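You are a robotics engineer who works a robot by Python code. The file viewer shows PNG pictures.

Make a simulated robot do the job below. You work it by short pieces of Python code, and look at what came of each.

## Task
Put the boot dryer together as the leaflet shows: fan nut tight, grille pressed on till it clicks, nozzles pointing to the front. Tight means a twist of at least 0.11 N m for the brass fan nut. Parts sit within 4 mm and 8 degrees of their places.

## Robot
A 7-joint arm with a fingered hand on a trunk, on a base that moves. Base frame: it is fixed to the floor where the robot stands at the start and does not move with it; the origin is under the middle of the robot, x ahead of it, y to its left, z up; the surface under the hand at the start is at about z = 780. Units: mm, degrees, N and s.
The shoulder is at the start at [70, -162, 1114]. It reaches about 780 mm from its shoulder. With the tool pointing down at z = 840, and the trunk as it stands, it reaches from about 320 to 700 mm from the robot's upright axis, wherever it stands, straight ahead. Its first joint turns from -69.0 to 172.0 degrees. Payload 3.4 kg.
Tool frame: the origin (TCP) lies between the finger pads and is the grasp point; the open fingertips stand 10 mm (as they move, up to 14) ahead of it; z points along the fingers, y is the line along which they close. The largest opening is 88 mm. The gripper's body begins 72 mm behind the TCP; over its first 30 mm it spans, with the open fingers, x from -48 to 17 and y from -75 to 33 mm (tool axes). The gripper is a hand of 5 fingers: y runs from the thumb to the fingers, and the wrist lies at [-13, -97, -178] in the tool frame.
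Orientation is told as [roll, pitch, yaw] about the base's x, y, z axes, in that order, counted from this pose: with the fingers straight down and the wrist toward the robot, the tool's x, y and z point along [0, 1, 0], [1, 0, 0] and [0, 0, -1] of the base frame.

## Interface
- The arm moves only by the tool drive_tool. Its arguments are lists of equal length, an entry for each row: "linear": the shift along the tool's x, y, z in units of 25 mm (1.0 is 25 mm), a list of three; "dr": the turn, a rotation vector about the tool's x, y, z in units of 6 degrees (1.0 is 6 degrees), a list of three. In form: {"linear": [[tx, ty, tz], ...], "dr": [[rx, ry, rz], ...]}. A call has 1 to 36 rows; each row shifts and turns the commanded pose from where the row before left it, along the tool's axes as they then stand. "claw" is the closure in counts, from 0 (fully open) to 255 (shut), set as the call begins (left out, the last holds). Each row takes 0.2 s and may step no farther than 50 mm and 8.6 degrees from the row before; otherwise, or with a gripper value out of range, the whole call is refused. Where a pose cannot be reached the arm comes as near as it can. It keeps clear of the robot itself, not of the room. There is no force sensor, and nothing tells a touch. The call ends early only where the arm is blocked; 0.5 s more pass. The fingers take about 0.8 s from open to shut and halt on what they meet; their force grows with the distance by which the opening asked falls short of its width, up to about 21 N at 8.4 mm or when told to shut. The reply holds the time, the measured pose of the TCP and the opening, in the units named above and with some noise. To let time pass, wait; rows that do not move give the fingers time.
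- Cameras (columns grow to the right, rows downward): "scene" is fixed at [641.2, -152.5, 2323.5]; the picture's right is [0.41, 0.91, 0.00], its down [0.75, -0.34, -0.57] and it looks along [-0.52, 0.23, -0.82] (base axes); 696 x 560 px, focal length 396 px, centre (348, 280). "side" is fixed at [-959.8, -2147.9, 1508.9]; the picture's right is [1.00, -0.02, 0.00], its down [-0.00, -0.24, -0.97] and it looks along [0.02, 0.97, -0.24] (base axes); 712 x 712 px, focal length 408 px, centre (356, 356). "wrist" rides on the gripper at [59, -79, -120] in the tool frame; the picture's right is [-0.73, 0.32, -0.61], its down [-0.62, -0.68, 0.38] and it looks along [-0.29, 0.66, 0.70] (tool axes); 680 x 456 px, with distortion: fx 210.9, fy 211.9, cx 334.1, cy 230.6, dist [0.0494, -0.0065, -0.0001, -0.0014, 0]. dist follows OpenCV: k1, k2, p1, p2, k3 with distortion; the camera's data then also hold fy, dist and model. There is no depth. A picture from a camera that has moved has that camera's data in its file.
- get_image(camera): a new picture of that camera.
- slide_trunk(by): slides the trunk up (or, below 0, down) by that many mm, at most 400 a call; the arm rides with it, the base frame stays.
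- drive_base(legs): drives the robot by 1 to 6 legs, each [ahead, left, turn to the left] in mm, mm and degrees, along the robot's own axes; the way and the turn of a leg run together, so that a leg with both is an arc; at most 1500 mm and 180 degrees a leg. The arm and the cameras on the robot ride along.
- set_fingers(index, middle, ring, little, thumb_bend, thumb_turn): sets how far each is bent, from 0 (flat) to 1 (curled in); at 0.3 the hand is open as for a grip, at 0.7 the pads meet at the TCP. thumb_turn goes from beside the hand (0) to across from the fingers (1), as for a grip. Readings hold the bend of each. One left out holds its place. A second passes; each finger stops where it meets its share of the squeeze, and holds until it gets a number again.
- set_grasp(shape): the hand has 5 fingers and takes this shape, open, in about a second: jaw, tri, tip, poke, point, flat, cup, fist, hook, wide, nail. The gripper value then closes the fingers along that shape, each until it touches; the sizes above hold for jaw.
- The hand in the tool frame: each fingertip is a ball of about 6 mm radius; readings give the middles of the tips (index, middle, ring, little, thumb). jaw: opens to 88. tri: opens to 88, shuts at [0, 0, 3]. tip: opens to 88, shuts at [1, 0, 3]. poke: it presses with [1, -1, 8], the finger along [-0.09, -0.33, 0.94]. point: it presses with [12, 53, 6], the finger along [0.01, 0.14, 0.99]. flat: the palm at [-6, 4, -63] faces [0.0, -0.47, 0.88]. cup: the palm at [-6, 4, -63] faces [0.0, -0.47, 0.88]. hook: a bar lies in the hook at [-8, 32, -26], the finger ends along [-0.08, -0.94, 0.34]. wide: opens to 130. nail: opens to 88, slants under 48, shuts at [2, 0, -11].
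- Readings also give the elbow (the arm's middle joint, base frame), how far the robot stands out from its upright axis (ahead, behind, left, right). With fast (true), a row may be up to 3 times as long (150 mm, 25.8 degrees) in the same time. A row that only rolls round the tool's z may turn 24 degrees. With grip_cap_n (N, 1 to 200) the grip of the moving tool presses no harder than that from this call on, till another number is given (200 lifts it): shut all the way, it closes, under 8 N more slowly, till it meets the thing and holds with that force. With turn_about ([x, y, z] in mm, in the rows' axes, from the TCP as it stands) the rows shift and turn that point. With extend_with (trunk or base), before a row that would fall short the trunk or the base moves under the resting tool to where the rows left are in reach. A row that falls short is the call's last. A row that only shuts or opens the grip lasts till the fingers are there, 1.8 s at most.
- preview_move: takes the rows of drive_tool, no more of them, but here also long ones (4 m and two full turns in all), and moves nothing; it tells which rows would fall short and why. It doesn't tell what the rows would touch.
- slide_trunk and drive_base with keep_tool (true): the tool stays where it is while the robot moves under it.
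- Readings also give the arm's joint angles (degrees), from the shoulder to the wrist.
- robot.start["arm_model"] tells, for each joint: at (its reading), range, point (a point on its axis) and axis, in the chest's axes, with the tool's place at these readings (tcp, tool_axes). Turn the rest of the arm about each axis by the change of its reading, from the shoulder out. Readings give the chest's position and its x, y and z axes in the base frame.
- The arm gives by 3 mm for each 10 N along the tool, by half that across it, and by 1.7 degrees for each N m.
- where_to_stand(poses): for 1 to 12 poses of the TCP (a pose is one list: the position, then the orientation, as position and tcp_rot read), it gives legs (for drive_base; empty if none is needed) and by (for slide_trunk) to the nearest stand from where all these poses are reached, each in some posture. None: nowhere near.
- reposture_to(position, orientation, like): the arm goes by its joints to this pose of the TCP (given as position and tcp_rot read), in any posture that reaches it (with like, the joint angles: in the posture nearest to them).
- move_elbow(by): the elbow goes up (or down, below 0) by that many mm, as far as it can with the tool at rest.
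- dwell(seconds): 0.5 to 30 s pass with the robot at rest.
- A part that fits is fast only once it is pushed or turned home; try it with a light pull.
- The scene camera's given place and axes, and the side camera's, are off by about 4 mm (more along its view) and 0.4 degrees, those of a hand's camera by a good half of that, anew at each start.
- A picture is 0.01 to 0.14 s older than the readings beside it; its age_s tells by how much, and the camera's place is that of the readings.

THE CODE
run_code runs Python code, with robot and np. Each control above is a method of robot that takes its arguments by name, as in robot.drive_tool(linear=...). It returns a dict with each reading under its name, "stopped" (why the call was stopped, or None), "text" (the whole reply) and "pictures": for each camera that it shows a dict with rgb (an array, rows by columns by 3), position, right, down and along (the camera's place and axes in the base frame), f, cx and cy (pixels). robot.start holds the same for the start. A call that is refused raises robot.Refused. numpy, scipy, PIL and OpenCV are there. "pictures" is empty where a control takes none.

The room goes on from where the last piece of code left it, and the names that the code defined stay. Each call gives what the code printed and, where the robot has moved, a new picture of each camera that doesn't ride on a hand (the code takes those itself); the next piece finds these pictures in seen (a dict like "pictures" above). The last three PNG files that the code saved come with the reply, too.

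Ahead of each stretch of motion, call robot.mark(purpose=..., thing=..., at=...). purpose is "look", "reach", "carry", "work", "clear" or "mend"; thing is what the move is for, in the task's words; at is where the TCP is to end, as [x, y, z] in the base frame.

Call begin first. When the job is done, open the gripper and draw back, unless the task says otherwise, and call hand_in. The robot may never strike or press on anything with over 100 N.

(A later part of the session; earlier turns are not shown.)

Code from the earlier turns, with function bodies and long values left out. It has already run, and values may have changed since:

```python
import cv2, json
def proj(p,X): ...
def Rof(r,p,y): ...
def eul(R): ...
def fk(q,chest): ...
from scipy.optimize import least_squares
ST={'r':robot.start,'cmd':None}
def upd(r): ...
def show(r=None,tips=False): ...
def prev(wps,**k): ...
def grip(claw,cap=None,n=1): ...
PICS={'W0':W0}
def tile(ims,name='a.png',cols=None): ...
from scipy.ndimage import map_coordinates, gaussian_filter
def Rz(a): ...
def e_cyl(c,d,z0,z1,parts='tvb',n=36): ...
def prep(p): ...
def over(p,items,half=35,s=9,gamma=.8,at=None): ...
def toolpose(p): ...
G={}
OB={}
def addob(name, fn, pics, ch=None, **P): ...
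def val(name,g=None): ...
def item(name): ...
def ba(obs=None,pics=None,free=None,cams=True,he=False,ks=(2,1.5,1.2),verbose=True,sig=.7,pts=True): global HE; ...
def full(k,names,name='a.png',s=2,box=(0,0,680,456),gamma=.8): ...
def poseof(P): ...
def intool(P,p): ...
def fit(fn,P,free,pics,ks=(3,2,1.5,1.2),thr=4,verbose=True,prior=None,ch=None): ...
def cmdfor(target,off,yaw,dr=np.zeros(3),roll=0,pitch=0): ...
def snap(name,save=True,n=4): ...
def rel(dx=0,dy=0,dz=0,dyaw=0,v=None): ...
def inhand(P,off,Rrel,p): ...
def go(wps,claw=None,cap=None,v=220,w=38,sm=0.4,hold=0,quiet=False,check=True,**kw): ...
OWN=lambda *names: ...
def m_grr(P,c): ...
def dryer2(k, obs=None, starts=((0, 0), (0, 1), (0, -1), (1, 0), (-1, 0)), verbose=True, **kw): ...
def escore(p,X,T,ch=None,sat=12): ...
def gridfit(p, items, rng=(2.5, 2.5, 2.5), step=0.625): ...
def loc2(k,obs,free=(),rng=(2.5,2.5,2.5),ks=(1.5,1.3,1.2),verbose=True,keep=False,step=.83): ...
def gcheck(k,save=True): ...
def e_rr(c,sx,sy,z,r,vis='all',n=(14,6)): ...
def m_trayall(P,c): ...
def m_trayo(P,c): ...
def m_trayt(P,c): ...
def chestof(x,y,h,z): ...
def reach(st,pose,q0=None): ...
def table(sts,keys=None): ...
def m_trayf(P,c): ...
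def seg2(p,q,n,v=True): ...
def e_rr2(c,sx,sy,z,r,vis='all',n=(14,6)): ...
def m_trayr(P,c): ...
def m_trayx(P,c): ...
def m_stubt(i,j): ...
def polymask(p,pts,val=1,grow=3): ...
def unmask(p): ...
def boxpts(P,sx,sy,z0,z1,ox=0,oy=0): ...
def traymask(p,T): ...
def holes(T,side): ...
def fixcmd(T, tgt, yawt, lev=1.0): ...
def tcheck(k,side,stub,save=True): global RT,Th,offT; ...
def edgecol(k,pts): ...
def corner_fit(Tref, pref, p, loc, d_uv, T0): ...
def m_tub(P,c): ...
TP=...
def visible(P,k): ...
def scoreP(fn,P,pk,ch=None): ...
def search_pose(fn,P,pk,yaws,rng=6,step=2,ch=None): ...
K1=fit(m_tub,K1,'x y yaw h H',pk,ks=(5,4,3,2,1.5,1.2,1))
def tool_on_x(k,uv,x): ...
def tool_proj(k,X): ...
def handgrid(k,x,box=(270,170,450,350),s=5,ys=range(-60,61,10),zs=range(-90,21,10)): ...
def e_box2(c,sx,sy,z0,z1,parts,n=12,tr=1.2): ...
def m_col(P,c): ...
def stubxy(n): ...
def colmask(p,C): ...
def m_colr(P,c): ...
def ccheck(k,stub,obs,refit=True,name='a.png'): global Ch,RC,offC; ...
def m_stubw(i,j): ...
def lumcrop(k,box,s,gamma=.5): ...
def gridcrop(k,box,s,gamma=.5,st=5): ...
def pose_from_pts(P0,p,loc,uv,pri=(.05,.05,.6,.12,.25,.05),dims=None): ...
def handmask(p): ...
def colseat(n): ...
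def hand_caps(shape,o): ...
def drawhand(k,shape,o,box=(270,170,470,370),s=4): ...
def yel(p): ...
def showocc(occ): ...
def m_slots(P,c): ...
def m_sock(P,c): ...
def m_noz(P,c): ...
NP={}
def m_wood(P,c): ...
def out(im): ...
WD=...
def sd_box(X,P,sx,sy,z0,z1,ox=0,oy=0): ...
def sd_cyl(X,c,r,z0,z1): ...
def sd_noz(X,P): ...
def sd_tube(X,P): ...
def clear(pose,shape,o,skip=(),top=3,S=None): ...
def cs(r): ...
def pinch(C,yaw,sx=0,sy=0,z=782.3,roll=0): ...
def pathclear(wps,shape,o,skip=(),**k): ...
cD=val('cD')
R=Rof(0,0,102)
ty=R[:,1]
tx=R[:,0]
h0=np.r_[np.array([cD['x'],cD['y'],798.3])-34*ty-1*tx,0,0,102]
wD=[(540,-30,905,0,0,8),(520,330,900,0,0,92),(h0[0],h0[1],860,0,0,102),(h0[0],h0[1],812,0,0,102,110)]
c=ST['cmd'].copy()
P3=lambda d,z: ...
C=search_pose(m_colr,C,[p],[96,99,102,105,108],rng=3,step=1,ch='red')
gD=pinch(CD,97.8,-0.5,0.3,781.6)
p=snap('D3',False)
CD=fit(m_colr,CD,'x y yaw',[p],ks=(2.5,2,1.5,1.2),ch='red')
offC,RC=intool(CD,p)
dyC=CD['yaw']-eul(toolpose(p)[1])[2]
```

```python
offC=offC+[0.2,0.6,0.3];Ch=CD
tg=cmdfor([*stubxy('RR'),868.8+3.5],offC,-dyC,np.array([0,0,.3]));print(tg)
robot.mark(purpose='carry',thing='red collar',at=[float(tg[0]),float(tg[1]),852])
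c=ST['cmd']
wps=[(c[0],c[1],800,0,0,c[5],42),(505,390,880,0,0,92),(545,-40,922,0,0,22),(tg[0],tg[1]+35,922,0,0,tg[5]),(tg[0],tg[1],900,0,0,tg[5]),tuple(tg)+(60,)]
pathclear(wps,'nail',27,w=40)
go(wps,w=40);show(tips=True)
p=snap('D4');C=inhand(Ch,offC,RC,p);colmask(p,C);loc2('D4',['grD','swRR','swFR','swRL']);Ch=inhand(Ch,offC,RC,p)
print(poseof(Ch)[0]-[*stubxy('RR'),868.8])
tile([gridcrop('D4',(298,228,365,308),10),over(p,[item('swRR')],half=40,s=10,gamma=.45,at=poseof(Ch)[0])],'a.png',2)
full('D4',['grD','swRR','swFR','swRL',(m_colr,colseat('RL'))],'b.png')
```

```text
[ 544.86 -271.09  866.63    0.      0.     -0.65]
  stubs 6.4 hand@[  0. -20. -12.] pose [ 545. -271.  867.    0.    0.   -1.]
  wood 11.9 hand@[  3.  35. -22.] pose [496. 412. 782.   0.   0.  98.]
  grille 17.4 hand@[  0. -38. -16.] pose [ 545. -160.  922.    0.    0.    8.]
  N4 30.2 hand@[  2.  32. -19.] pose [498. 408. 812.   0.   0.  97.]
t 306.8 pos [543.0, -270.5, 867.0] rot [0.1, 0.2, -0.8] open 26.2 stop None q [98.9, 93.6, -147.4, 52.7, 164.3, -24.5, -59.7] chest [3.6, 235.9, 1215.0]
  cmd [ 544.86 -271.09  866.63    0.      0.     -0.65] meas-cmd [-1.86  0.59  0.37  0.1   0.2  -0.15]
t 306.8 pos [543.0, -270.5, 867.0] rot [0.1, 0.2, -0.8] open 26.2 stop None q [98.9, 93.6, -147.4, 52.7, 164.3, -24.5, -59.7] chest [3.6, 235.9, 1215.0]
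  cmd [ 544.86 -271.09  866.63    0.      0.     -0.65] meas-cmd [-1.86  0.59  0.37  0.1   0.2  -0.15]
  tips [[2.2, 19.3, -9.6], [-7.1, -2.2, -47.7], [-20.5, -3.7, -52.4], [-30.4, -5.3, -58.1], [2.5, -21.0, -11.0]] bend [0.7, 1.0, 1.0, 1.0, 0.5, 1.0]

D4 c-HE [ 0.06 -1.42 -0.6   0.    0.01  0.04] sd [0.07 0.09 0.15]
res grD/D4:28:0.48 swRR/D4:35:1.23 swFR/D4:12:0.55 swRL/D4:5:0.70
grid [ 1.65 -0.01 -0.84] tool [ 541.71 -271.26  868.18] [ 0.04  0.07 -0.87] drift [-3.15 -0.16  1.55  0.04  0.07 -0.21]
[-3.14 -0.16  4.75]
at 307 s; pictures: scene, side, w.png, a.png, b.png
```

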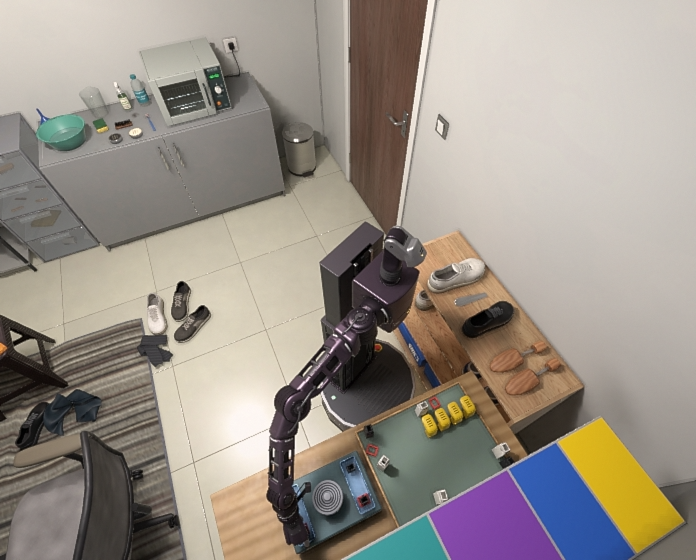

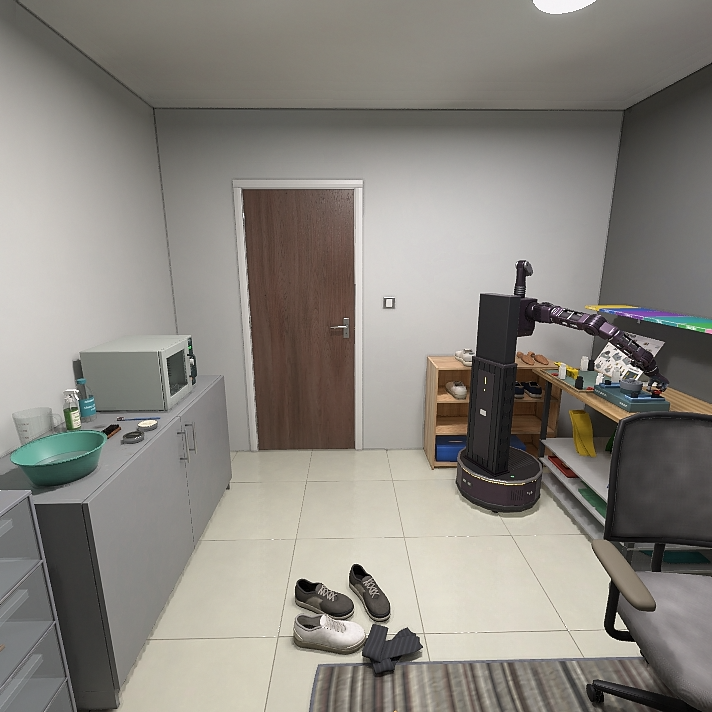

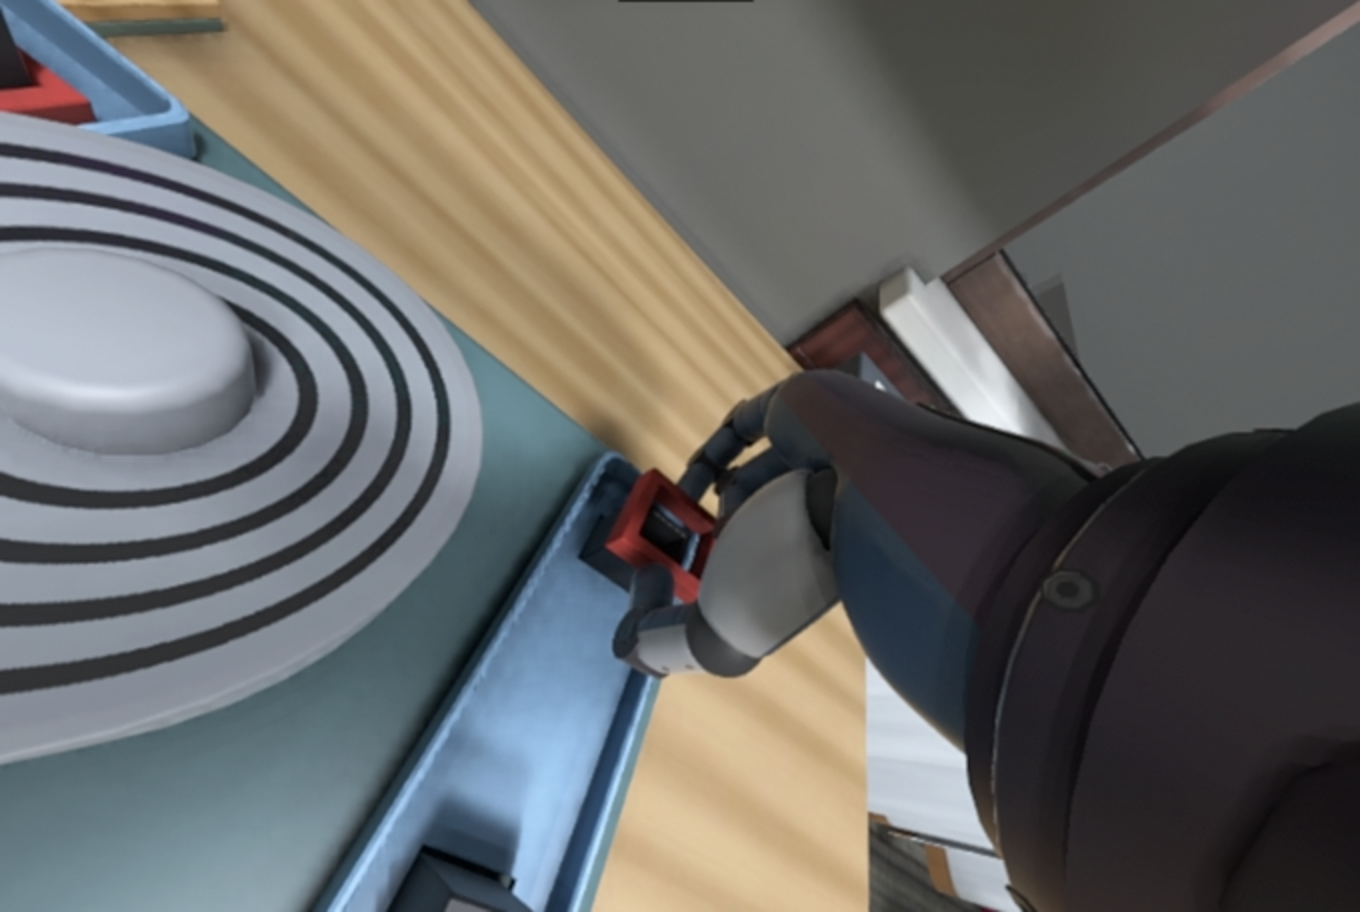

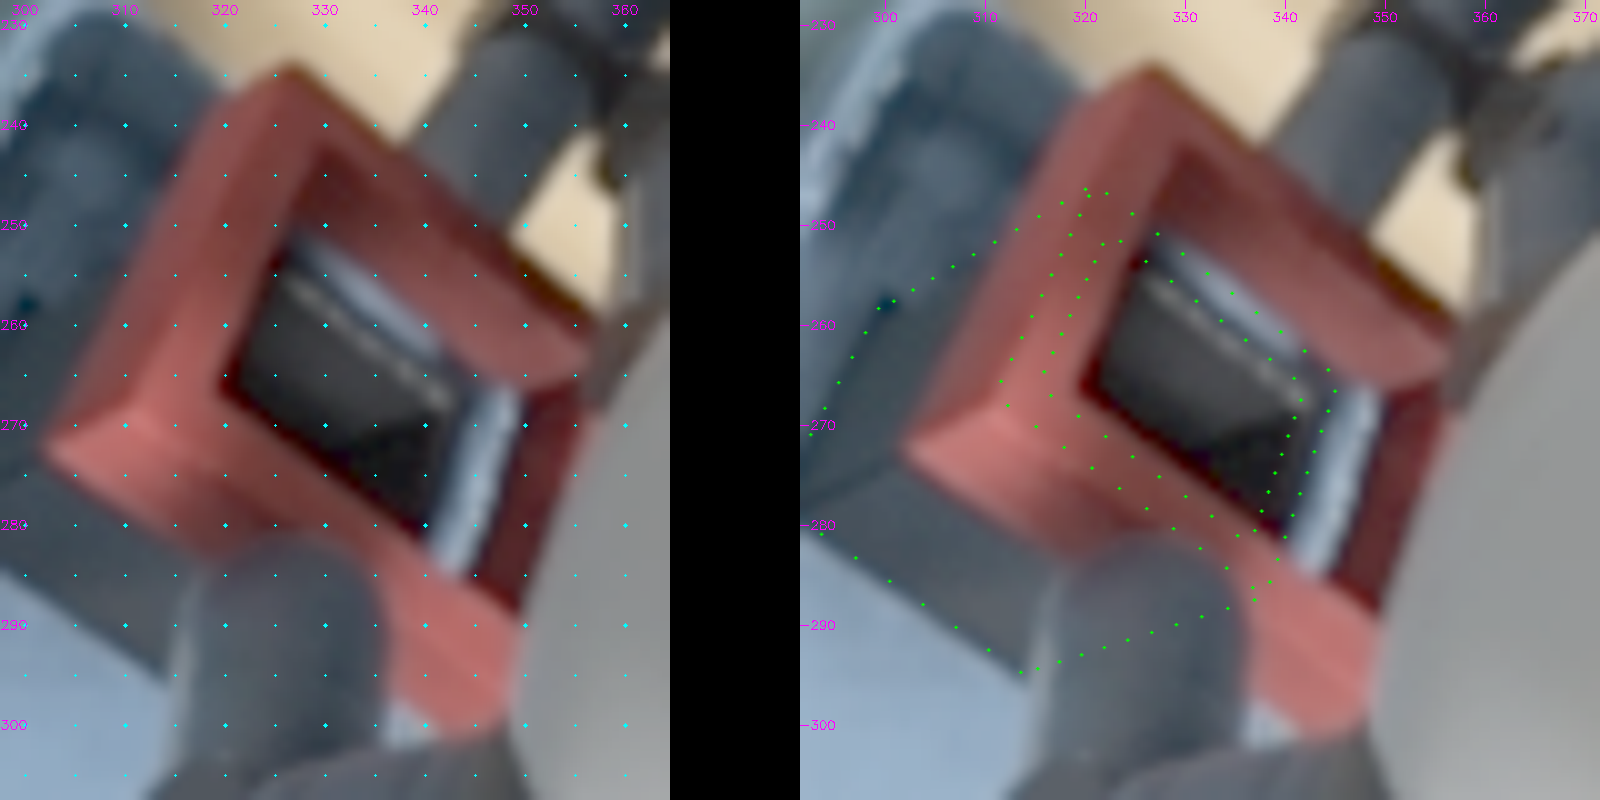

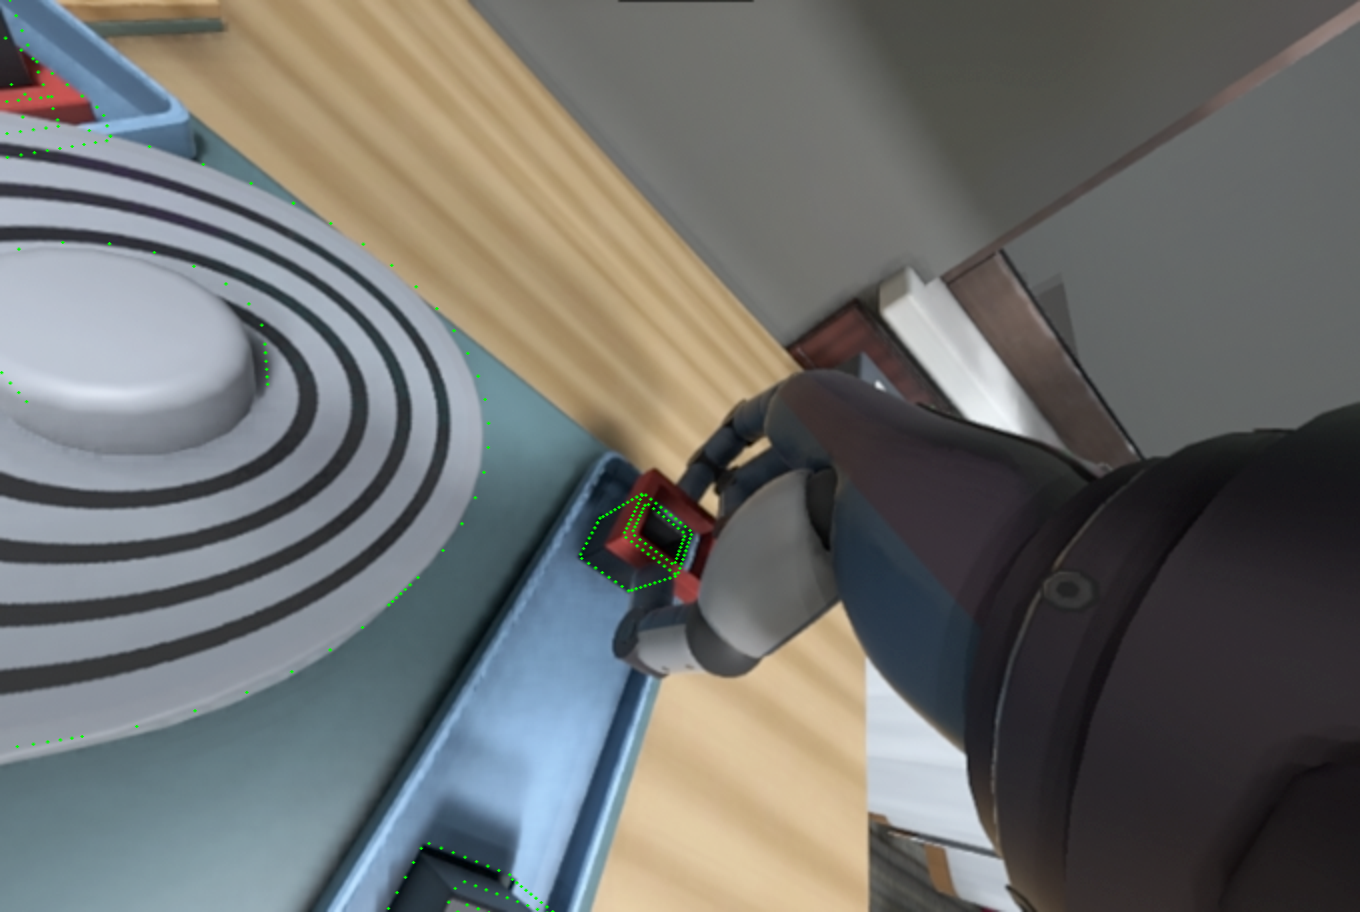

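```python
p=PICS['G9'];unmask(p)
c0=np.array([G['d.x'],G['d.y']])
rs=np.arange(8,50,.1);prof=[]
for k,cc,z in(('G9',c0,895.0),('G1',np.array([592.8,75.7]),819.8),('D4',c0,895.),('U5',c0,895.)):
    p=PICS[k];prep(p);acc=[]
    for a in np.radians(np.arange(0,360,4)):
        X=np.c_[cc[0]+rs*np.cos(a),cc[1]+rs*np.sin(a),0*rs+z];u=proj(p,X)
        ok=(u[:,0]>2)&(u[:,0]<677)&(u[:,1]>2)&(u[:,1]<453);ui=np.clip(u.round().astype(int),0,[679,455]);ok&=p.get('m0',p['m'])[ui[:,1],ui[:,0]]==0
        g=map_coordinates(p['g'][1],[u[:,1],u[:,0]],order=1,mode='nearest');acc.append(np.where(ok,g,np.nan))
    m=np.nanmedian(acc,0);d=np.gradient(m);
    from scipy.signal import find_peaks
    print(k,'down',rs[find_peaks(-d,height=np.nanmax(abs(d))*.35,distance=30)[0]].round(1),'up',rs[find_peaks(d,height=np.nanmax(abs(d))*.35,distance=30)[0]].round(1))
```

```text
G9 down [17.5 24.7 32.5 39.5 48.2] up [19.5 26.9 33.7 40.8]
G1 down [12.4 17.9 24.5 31.8 39. ] up [19.1 26.4 33.6 41. ]
D4 down [17.2 24.  31.3 38.6] up [18.3 26.5 33.9 41. ]
code150:10: RuntimeWarning: All-NaN slice encountered
  m=np.nanmedian(acc,0);d=np.gradient(m);
U5 down [31.7 38.9] up [26.7 34.3 41.3]
at 307 s; pictures: none, as the robot has not moved
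```

```python
def m_rings(P,c):
    o=[]
    for i in range(4):
        for s in(-1,1): o+=e_cyl(c,2*(P['r0']+i*P['dr']+s*P['w']/2),0,P['zr'],'t',24+8*i)
    X=np.vstack([a[0] for a in o]);T=np.vstack([a[1] for a in o])
    # hidden by the knob?
    v=np.ones(len(X),bool)
    for f in(.3,.6,1.):
        s=(16*f)/(c[2]-X[:,2]);Y=X+(c-X)*s[:,None];v&=np.hypot(Y[:,0],Y[:,1])>13
    return [(X,T,v)]
addob('grR',m_rings,[],None,x='d.x',y='d.y',z=(862.7,),r0=18.4,dr=7.2,w=2.1,zr=32.5)
ks_=['G9','G8','T7','T8','U3','U5','C6']
for k in ks_: unmask(PICS[k])
OB['grR']['pics']=['G9','C6','T8','U5','T7','U4']
for n,kk in dict(sFL=['G9'],sRL=['G9'],sFR=['G9'],swRL=['C6'],swRR=['T8'],swFL=['U5'],stRR=['T7'],stFL=['U4']).items(): OB[n]['pics']=kk
ba(obs=['grR','sFL','sRL','sFR','swRL','swRR','swFL','stRR','stFL'],pics=['G9','C6','T8','U5','T7','U4'],free=OWN('grR'),ks=(1.5,1.2,1))
for n in['grR','sFL','sRL','sFR','swRL','swRR','swFL','stRR','stFL']: OB[n]['pics']=[]
p=PICS['D4'];colmask(p,Ch);loc2('D4',['grR','swRR','swFR']);Ch=inhand(Ch,offC,RC,p)
print(poseof(Ch)[0]-[*stubxy('RR'),868.8])
tile([over(p,[item('swRR')],half=40,s=10,gamma=.45,at=poseof(Ch)[0]),full('D4',['grR','swFR','base'],None,s=2,box=(0,50,400,456))],'a.png',2)
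```

```text
grR.dr=7.20(0.02) grR.r0=18.56(0.06) grR.w=2.52(0.03) grR.zr=33.55(0.11)
C6 c-HE [ 0.03 -0.09 -0.08 -0.    0.02  0.01] sd [0.17 0.13 0.21]
G9 c-HE [ 0.46 -0.25  0.1  -0.01  0.01  0.01] sd [0.09 0.09 0.13]
T7 c-HE [ 0.17 -0.68  0.05  0.04 -0.01 -0.06] sd [0.09 0.06 0.16]
T8 c-HE [-0.33 -0.38  0.3   0.   -0.   -0.02] sd [0.07 0.07 0.13]
U4 c-HE [ 0.17 -0.97  0.86 -0.   -0.   -0.01] sd [0.12 0.06 0.21]
U5 c-HE [ 0.39 -0.51  0.59 -0.03  0.    0.02] sd [0.08 0.07 0.13]
res grR/G9:237:0.18 grR/C6:143:0.14 grR/T8:53:0.28 grR/U5:48:0.16 grR/T7:76:0.25 grR/U4:75:0.20 sFL/G9:70:0.30 sRL/G9:69:0.17 sFR/G9:66:0.23 swRL/C6:69:0.49 swRR/T8:107:0.41 swFL/U5:97:0.38 stRR/T7:60:0.35 stFL/U4:26:0.15

D4 c-HE [-0.19  0.49 -0.04  0.02 -0.    0.06] sd [0.05 0.06 0.12]
res grR/D4:164:0.22 swRR/D4:37:0.98 swFR/D4:20:0.22
grid [-0.84 -0.01 -0.01] tool [ 543.62 -271.53  867.61] [ 0.02  0.08 -0.89] drift [-1.25 -0.44  0.98  0.02  0.08 -0.23]
[-1.23 -0.43  4.18]
at 307 s; pictures: a.png
```

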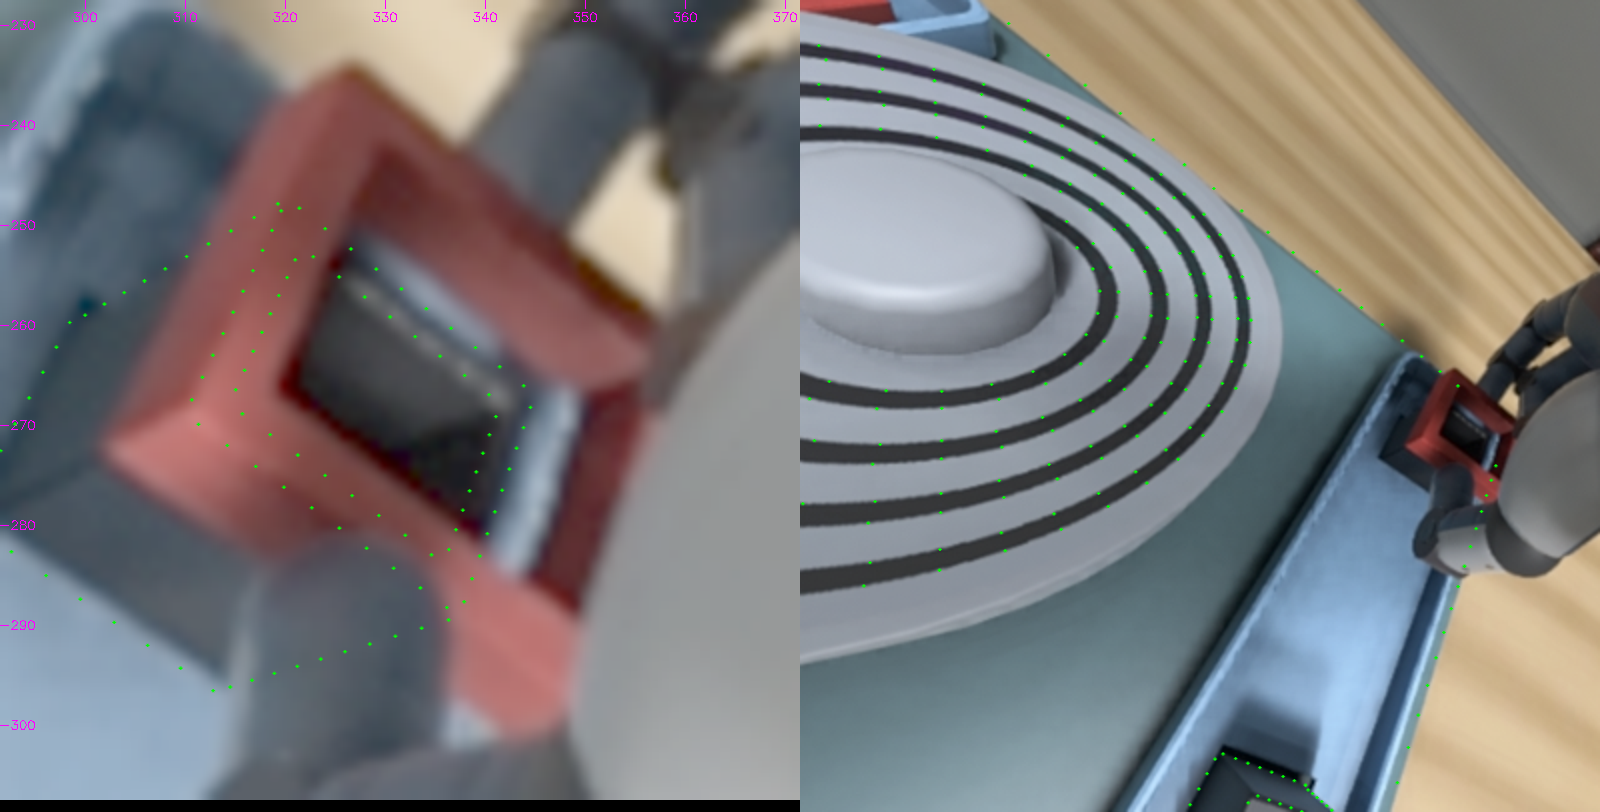

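```python
a,b=30.2/2,36.4/2;CL=np.array([(a,b,8.5),(a,b,0),(-a,b,0),(-a,b,8.5),(-10.8,13.6,8.5),(10.8,13.6,8.5),(10.8,-13.6,0)])
Q=pose_from_pts(Ch,p,CL,[(326.6,233.4),(318.8,237.5),(301.8,272.3),(310.3,268.3),(319,266.6),(329.5,241.7),(349.8,266.2)])
e=poseof(Q)[0]-[*stubxy('RR'),868.8];print(e,Q['rx'],Q['ry'],Q['yaw'],intool(Q,p)[0])
offC,RC=intool(Q,p);Ch=Q
dx,dy,dw=-e[0],-e[1],-Q['yaw']*.7
go([rel(dx,dy,-1,dw),rel(dx,dy,-e[2]-11,dw)],v=18,w=4)
p=snap('D5',False);C=inhand(Ch,offC,RC,p);colmask(p,C);loc2('D5',['grR','swFR']);C=inhand(Ch,offC,RC,p);print(poseof(C)[0]-[*stubxy('RR'),868.8])
tile([gridcrop(k,(290,220,370,310),9) for k in('D4','D5')],'a.png',2)
```

```text
res [-0.4 -0.5  0.6 -0.   1.1 -0.1 -0.2  0.2 -0.6  0.3 -0.3 -0.3 -0.3  0.5]
[-1.69 -0.31  4.34] -0.6095282639252927 0.6911531676356789 0.6208277322413907 [ 1.45 -1.27 -5.53]
Traceback (most recent call last):
  File "code152", line 6, in <module>
    go([rel(dx,dy,-1,dw),rel(dx,dy,-e[2]-11,dw)],v=18,w=4)
    ~~^^^^^^^^^^^^^^^^^^^^^^^^^^^^^^^^^^^^^^^^^^^^^^^^^^^^
  File "code38", line 11, in go
    if not t.startswith('every row'): raise RuntimeError(t)
                                      ^^^^^^^^^^^^^^^^^^^^^
RuntimeError: would fall short: row 2, 4, 6 (row 2: joint 3, 5 at its end (1 is at the shoulder); short by 4.0 mm and 0.0 degrees; another posture of the arm reaches the last pose; with extend_with the robot looks for a place from which the rows are in reach)
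fingertips at the last pose, as now bent (base frame): [[566.0, -268.0, 861.0], [544.0, -278.0, 899.0], [542.0, -291.0, 904.0], [541.0, -300.0, 909.0], [526.0, -268.0, 862.0]]
at 307 s; pictures: scene, side
```

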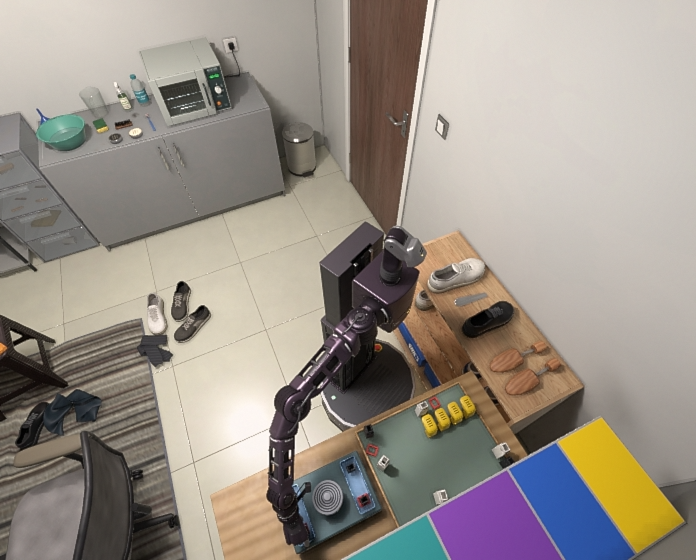

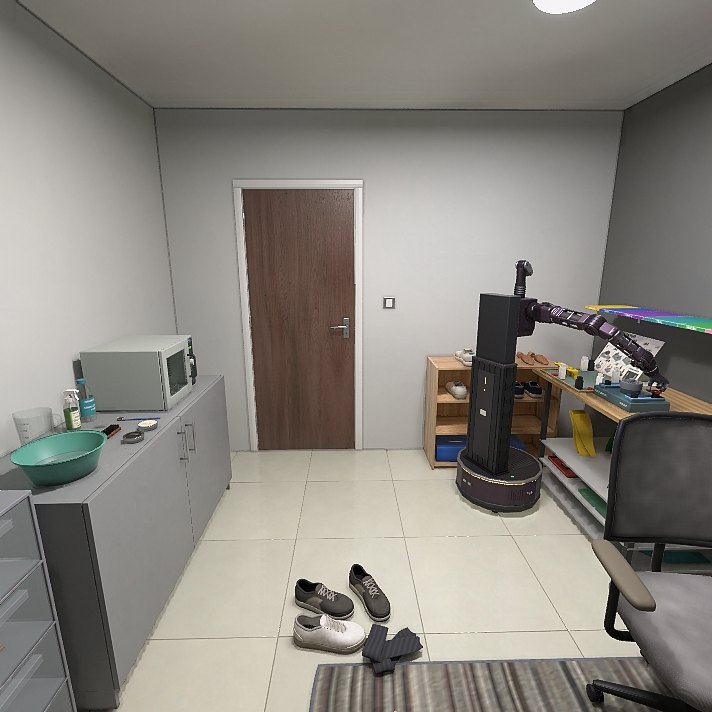

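```python
ch=np.array(ST['r']['chest position']);q0=np.array(ST['r']['joint angles']);print(ST['r']['elbow'])
def manifold(pose,ch,q0,vals,j=2,head=24.7):
    H=Rz(head);Pl=H.T@(np.array(pose[:3])-ch);Rl=H.T@Rof(*pose[3:6]);q=np.array(q0,float)
    for v in vals:
        def f(x):
            qq=np.insert(x,j,v);p_,r,pts,_=fk(qq,np.zeros(3));return np.r_[p_-Pl,cv2.Rodrigues(r@Rl.T)[0].ravel()*200]
        s=least_squares(f,np.delete(q,j));q=np.insert(s.x,j,v);print(q.round(),'e %.1f'%np.linalg.norm(s.fun),(fk(q,np.zeros(3))[2]@H.T+ch)[3].round())
manifold(ST['cmd'],ch,q0,[-147,-140,-130,-120,-110,-100,-90,-80])
print();manifold(ST['cmd']+[1.7,0,-15,0,0,0],ch,q0,[-147,-140,-130,-120,-110,-100])
```

```text
[263.2, -156.3, 1190.5]
[  96.   92. -147.   52.  170.  -24.  -63.] e 0.0 [ 269. -160. 1192.]
[  88.   92. -140.   52.  172.  -24.  -65.] e 0.0 [ 270. -159. 1193.]
[  77.   91. -130.   52.  174.  -24.  -66.] e 0.0 [ 271. -159. 1194.]
[  66.   91. -120.   52.  176.  -24.  -67.] e 0.0 [ 272. -158. 1195.]
[  55.   91. -110.   52.  177.  -24.  -67.] e 0.0 [ 273. -158. 1196.]
[  45.   91. -100.   52.  178.  -24.  -68.] e 0.0 [ 274. -157. 1196.]
[ 35.  91. -90.  52. 179. -24. -69.] e 0.0 [ 275. -157. 1197.]
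[ 24.  91. -80.  52. 180. -24. -69.] e 0.0 [ 275. -157. 1197.]

[  84.   87. -147.   49.  195.  -25.  -79.] e 0.0 [ 289. -149. 1188.]
[  78.   87. -140.   49.  193.  -25.  -77.] e 0.0 [ 287. -150. 1187.]
[  69.   88. -130.   49.  190.  -25.  -76.] e 0.0 [ 285. -150. 1186.]
[  60.   88. -120.   49.  188.  -25.  -75.] e 0.0 [ 284. -151. 1185.]
[  51.   88. -110.   49.  187.  -25.  -74.] e 0.0 [ 283. -152. 1185.]
[  42.   88. -100.   49.  185.  -25.  -73.] e 0.0 [ 282. -152. 1184.]
at 307 s; pictures: none, as the robot has not moved
```

```python
manifold(ST['cmd'],ch,q0,[164,160,150,140,130,120,110,100,90,70,50],j=4)
print();manifold(ST['cmd']+[1.7,0,-15,0,0,0],ch,q0,[164,160,150,140,130,120,110,100,90,70,50],j=4)
for w in ([rel(1.7,0.3,-1,-0.4)],[rel(1.7,0.3,0,0)],[rel(0,0,-15)]): prev(w,v=15,w=4)
```

```text
[ 109.   93. -157.   52.  164.  -25.  -60.] e 0.0 [ 265. -161. 1188.]
[ 114.   94. -160.   52.  160.  -25.  -57.] e 0.0 [ 262. -162. 1186.]
[ 122.   96. -163.   52.  150.  -26.  -52.] e 0.0 [ 256. -164. 1179.]
[ 127.   99. -163.   52.  140.  -28.  -46.] e 0.0 [ 249. -166. 1171.]
[ 132.  101. -161.   52.  130.  -30.  -42.] e 0.0 [ 243. -167. 1161.]
[ 137.  104. -159.   52.  120.  -33.  -38.] e 0.0 [ 237. -166. 1149.]
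[ 142.  107. -156.   52.  110.  -37.  -35.] e 0.0 [ 232. -165. 1136.]
[ 147.  111. -152.   52.  100.  -41.  -33.] e 0.0 [ 228. -161. 1120.]
[ 153.  115. -147.   52.   90.  -46.  -32.] e 0.0 [ 226. -156. 1103.]
[ 165.  122. -136.   52.   70.  -57.  -35.] e 0.0 [ 232. -135. 1066.]
[ 179.  129. -123.   52.   50.  -68.  -42.] e 0.0 [ 253. -107. 1039.]

[ 151.   95. -198.   49.  164.  -25.  -61.] e 0.0 [ 269. -158. 1173.]
[ 148.   95. -193.   49.  160.  -26.  -59.] e 0.0 [ 266. -158. 1171.]
[ 145.   98. -185.   49.  150.  -27.  -54.] e 0.0 [ 260. -160. 1164.]
[ 144.  100. -179.   49.  140.  -28.  -49.] e 0.0 [ 254. -161. 1156.]
[ 145.  102. -173.   49.  130.  -30.  -44.] e 0.0 [ 248. -161. 1147.]
[ 147.  105. -168.   49.  120.  -33.  -40.] e 0.0 [ 243. -161. 1136.]
[ 150.  108. -163.   49.  110.  -37.  -38.] e 0.0 [ 238. -159. 1124.]
[ 154.  112. -157.   49.  100.  -41.  -36.] e 0.0 [ 234. -155. 1110.]
[ 158.  116. -151.   49.   90.  -46.  -35.] e 0.0 [ 233. -149. 1094.]
[ 169.  123. -138.   49.   70.  -56.  -38.] e 0.0 [ 238. -130. 1062.]
[ 181.  129. -124.   49.   50.  -66.  -44.] e 0.0 [ 257. -104. 1038.]
3 rows: every row is in reach
fingertips at the last pose, as now bent (base frame): [[566.0, -268.0, 875.0], [544.0, -278.0, 913.0], [542.0, -291.0, 918.0], [541.0, -300.0, 923.0], [526.0, -268.0, 876.0]]
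3 rows: every row is in reach
fingertips at the last pose, as now bent (base frame): [[566.0, -268.0, 876.0], [544.0, -278.0, 914.0], [542.0, -291.0, 919.0], [541.0, -300.0, 924.0], [526.0, -268.0, 877.0]]
7 rows: would fall short: row 2, 4, 6 (row 2: joint 3, 5 at its end (1 is at the shoulder); short by 4.0 mm and 0.0 degrees; another posture of the arm reaches the last pose; with extend_with the robot looks for a place from which the rows are in reach)
fingertips at the last pose, as now bent (base frame): [[564.0, -269.0, 861.0], [543.0, -278.0, 899.0], [541.0, -291.0, 904.0], [540.0, -300.0, 909.0], [524.0, -268.0, 862.0]]
at 307 s; pictures: scene, side
```

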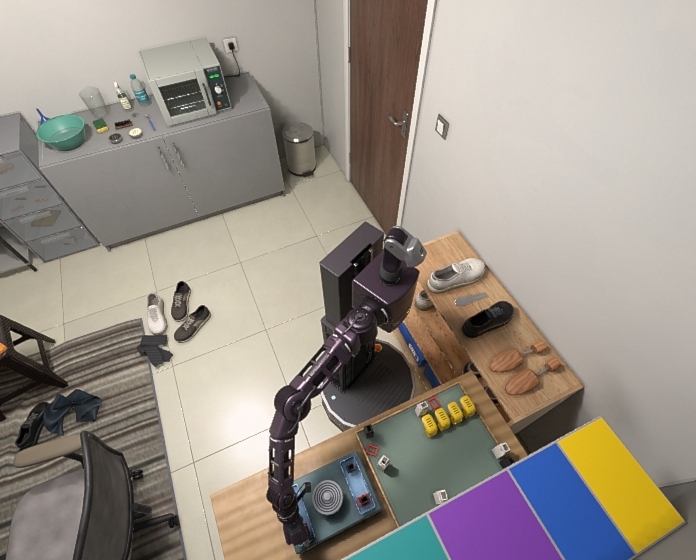

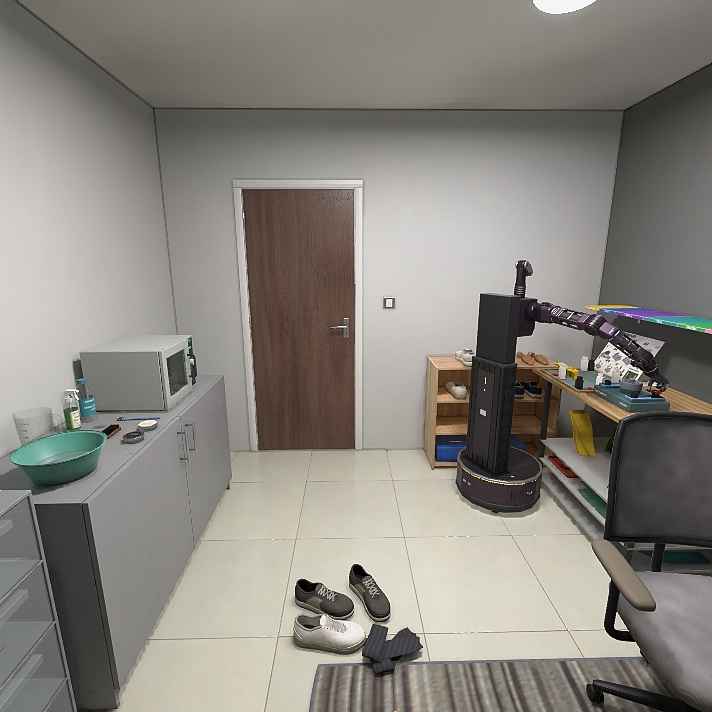

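```python
go([rel(1.7,0.3,-1,-0.4)],v=10,w=4,hold=1)
p=snap('D5',False);C=inhand(Ch,offC,RC,p);colmask(p,C);loc2('D5',['grR','swRR','swFR']);C=inhand(Ch,offC,RC,p);print(poseof(C)[0]-[*stubxy('RR'),868.8],C['yaw'])
tile([gridcrop(k,(298,228,365,308),10) for k in('D4','D5')],'a.png',2)
```

```text
t 307.8 pos [545.0, -269.3, 864.2] rot [-0.2, 0.3, -1.2] open 26.2 stop None q [97.9, 93.7, -145.8, 53.3, 161.7, -23.7, -57.1] chest [3.2, 235.8, 1213.5]
  cmd [ 546.56 -270.79  865.63    0.      0.     -1.05] meas-cmd [-1.56  1.49 -1.43 -0.2   0.3  -0.15]

D5 c-HE [-0.65 -0.04 -0.71  0.04 -0.01  0.06] sd [0.05 0.07 0.12]
res grR/D5:159:0.21 swRR/D5:30:0.84 swFR/D5:13:0.49
grid [-0.01  0.82 -0.84] tool [ 544.6  -270.53  865.62] [-0.24  0.24 -1.37] drift [-1.97  0.27 -0.01 -0.24  0.24 -0.31]
[-0.67  0.73  2.35] 0.13699040226322623
at 308 s; pictures: scene, side, a.png
```

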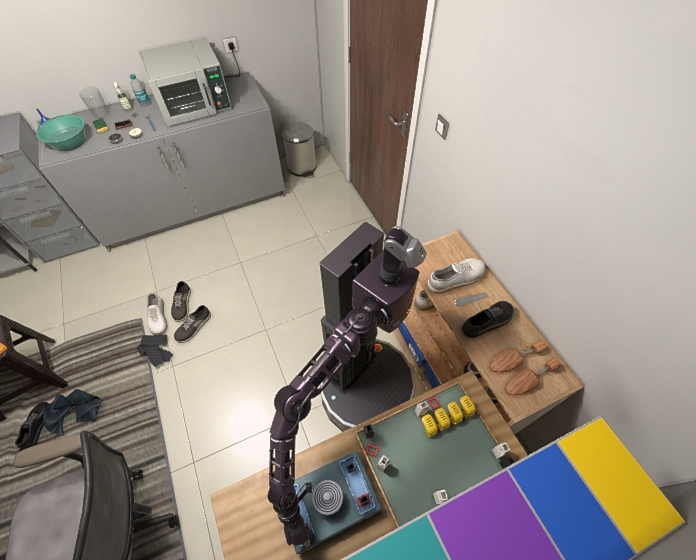

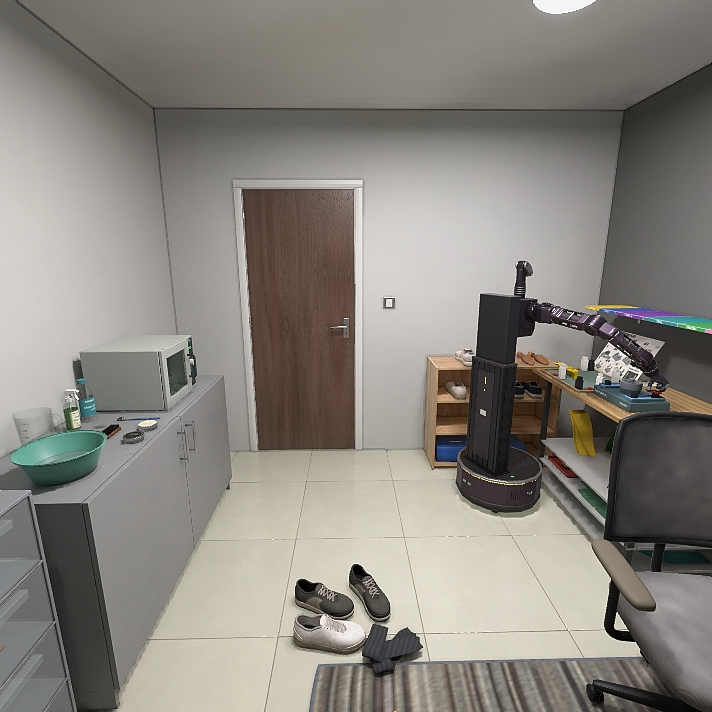

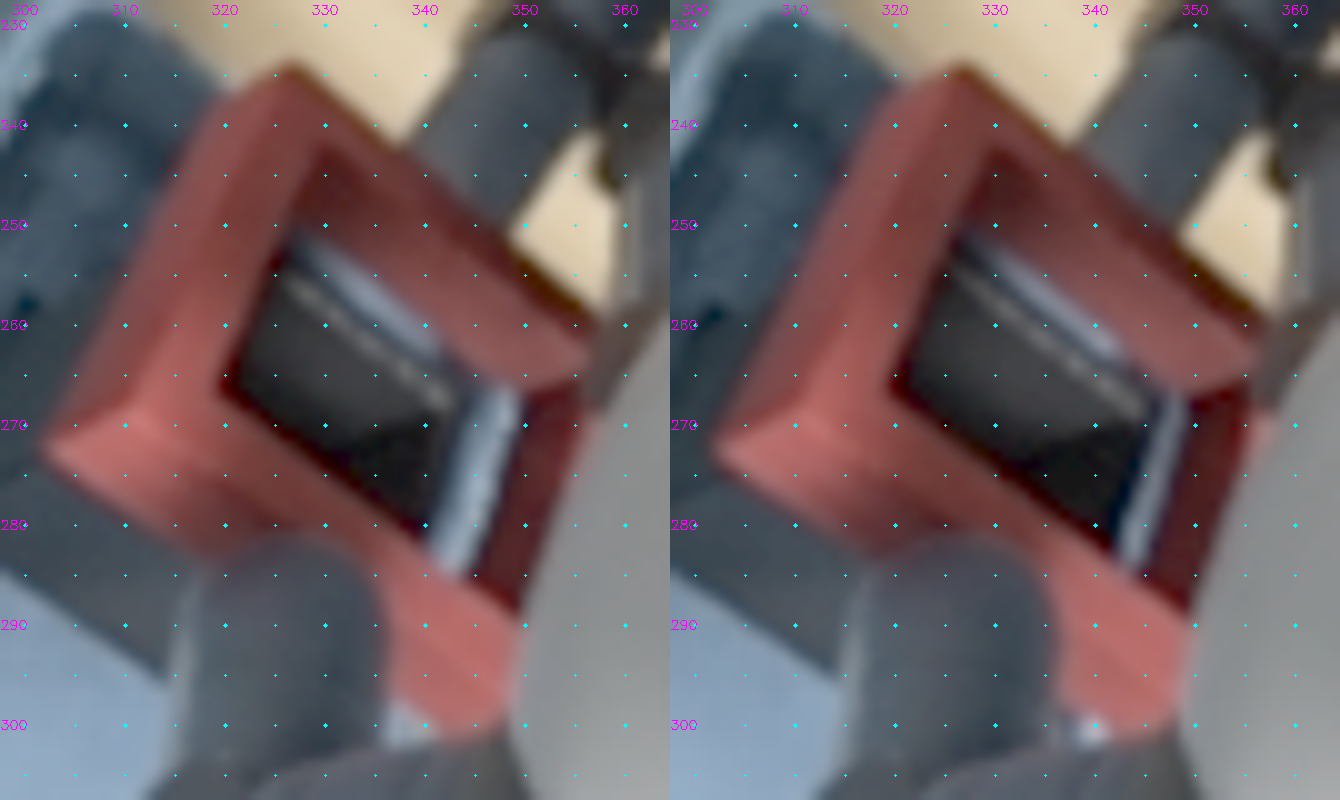

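```python
go([rel(0.8,-0.5,-0.3,0)],v=10,w=4,hold=1)
p=snap('D6',False);C=inhand(Ch,offC,RC,p);colmask(p,C);loc2('D6',['grR','swRR','swFR']);C=inhand(Ch,offC,RC,p);e=poseof(C)[0]-[*stubxy('RR'),868.8];print(e,C['yaw'])
if abs(e[0])<0.75 and abs(e[1])<0.6:
    r=upd(robot.slide_trunk(by=-(e[2]+11)));print(r['text'][:120]);ST['cmd'][2]-=e[2]+11;show()
    p=snap('D7',False);C=inhand(Ch,offC,RC,p);colmask(p,C);loc2('D7',['grR','swFR']);C=inhand(Ch,offC,RC,p);print(poseof(C)[0]-[*stubxy('RR'),868.8])
    tile([gridcrop(k,(290,220,370,310),9) for k in('D6','D7')],'a.png',2)
else: tile([gridcrop(k,(298,228,365,308),10) for k in('D5','D6')],'a.png',2)
```

```text
t 308.8 pos [545.1, -268.8, 864.4] rot [-0.2, 0.3, -1.2] open 26.2 stop None q [97.7, 93.8, -145.3, 53.6, 160.9, -23.6, -56.6] chest [3.2, 235.8, 1213.5]
  cmd [ 547.36 -271.29  865.33    0.      0.     -1.05] meas-cmd [-2.26  2.49 -0.93 -0.2   0.3  -0.15]

D6 c-HE [-0.6  -0.05 -0.69  0.04 -0.01  0.06] sd [0.05 0.06 0.12]
res grR/D6:163:0.18 swRR/D6:34:0.87 swFR/D6:13:0.43
grid [-0.01  0.82 -0.84] tool [ 544.61 -269.99  865.78] [-0.25  0.23 -1.36] drift [-2.75  1.3   0.45 -0.25  0.23 -0.3 ]
[-0.66  1.27  2.51] 0.1464757271650527
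at 309 s; pictures: scene, side, a.png
```

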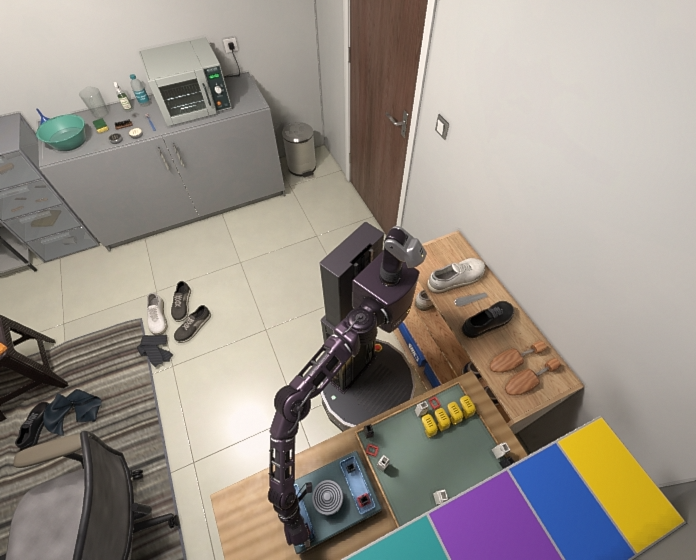

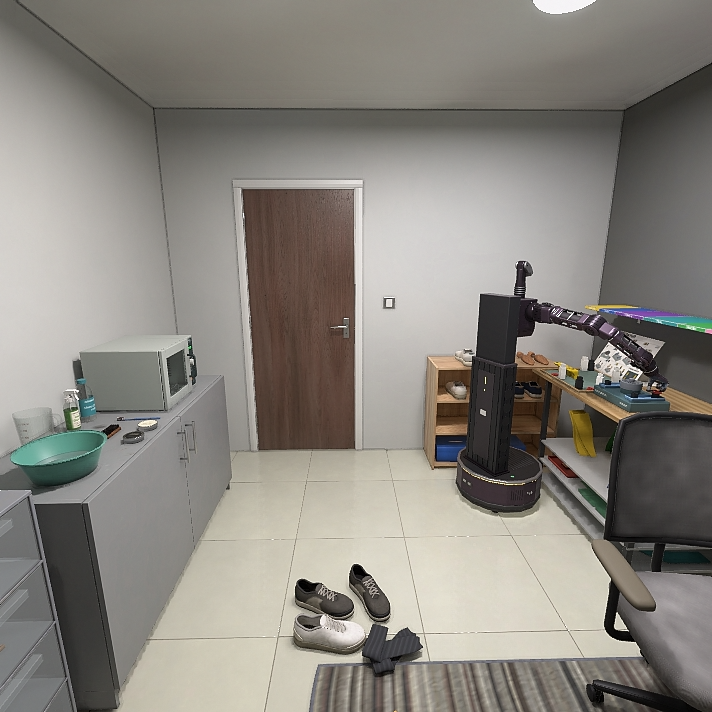

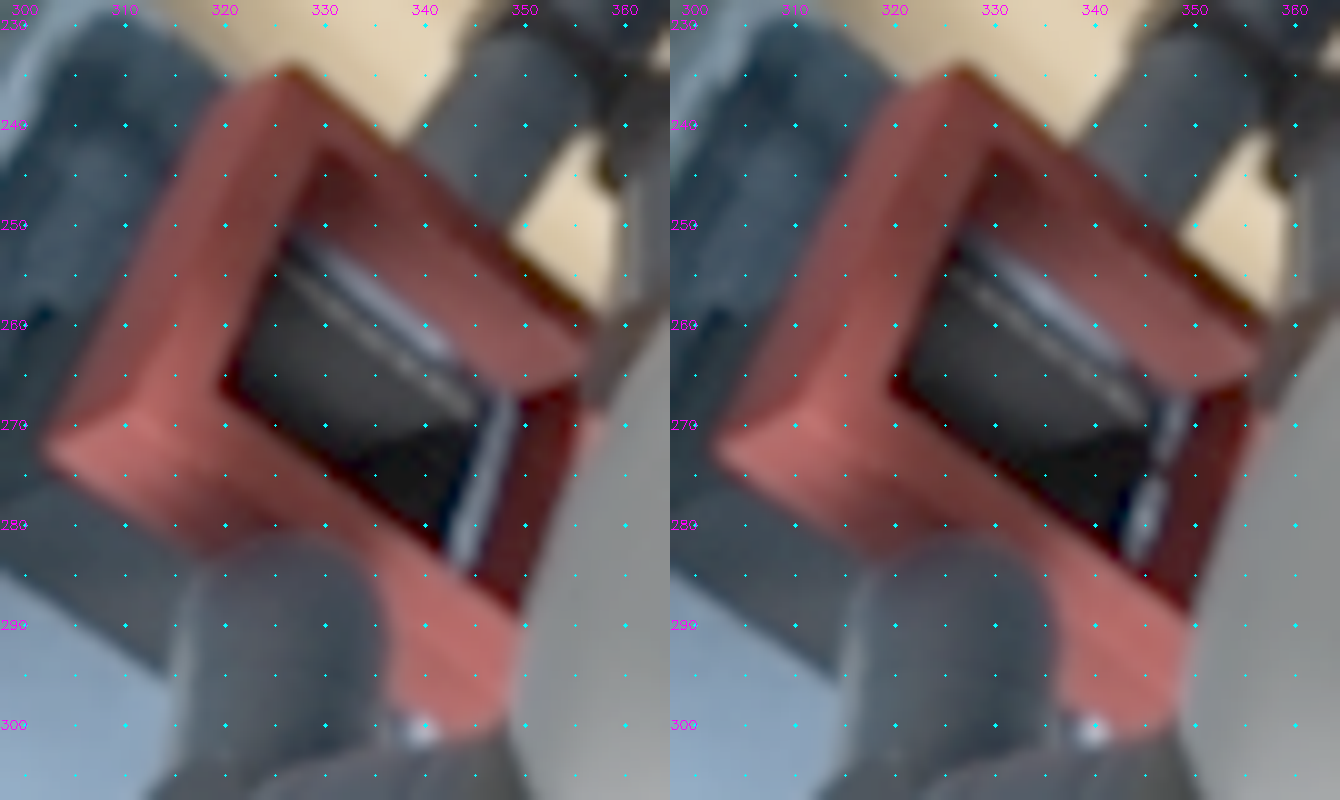

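```python
go([rel(0.9,-1.8,0,0)],v=10,w=4,hold=1)
p=snap('D7',False);C=inhand(Ch,offC,RC,p);colmask(p,C);loc2('D7',['grR','swRR','swFR']);C=inhand(Ch,offC,RC,p);e=poseof(C)[0]-[*stubxy('RR'),868.8];print(e,C['yaw'])
if abs(e[0])<0.8 and abs(e[1])<0.7:
    r=upd(robot.slide_trunk(by=-(e[2]+11)));print(r['text'][:120]);ST['cmd'][2]-=e[2]+11;show()
    p=snap('D8',False);C=inhand(Ch,offC,RC,p);colmask(p,C);loc2('D8',['grR','swFR']);C=inhand(Ch,offC,RC,p);print(poseof(C)[0]-[*stubxy('RR'),868.8])
    tile([gridcrop(k,(290,220,370,310),9) for k in('D7','D8')],'a.png',2)
else: tile([gridcrop(k,(298,228,365,308),10) for k in('D6','D7')],'a.png',2)
```

```text
t 310.5 pos [547.2, -270.2, 865.2] rot [-0.2, 0.3, -1.2] open 26.2 stop None q [98.0, 93.3, -146.0, 52.7, 162.0, -24.2, -57.2] chest [3.3, 235.8, 1213.5]
  cmd [ 548.26 -273.09  865.33    0.      0.     -1.05] meas-cmd [-1.06  2.89 -0.13 -0.2   0.3  -0.15]

D7 c-HE [-0.69 -0.71 -1.01  0.03 -0.    0.03] sd [0.05 0.07 0.13]
res grR/D7:157:0.21 swRR/D7:34:0.90 swFR/D7:10:0.37
grid [ 0.82  0.82 -1.67] tool [ 546.68 -271.34  867.35] [-0.26  0.27 -1.36] drift [-1.59  1.76  2.02 -0.26  0.27 -0.31]
[ 1.41 -0.08  4.08] 0.14348196930885565
at 310 s; pictures: scene, side, a.png
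```

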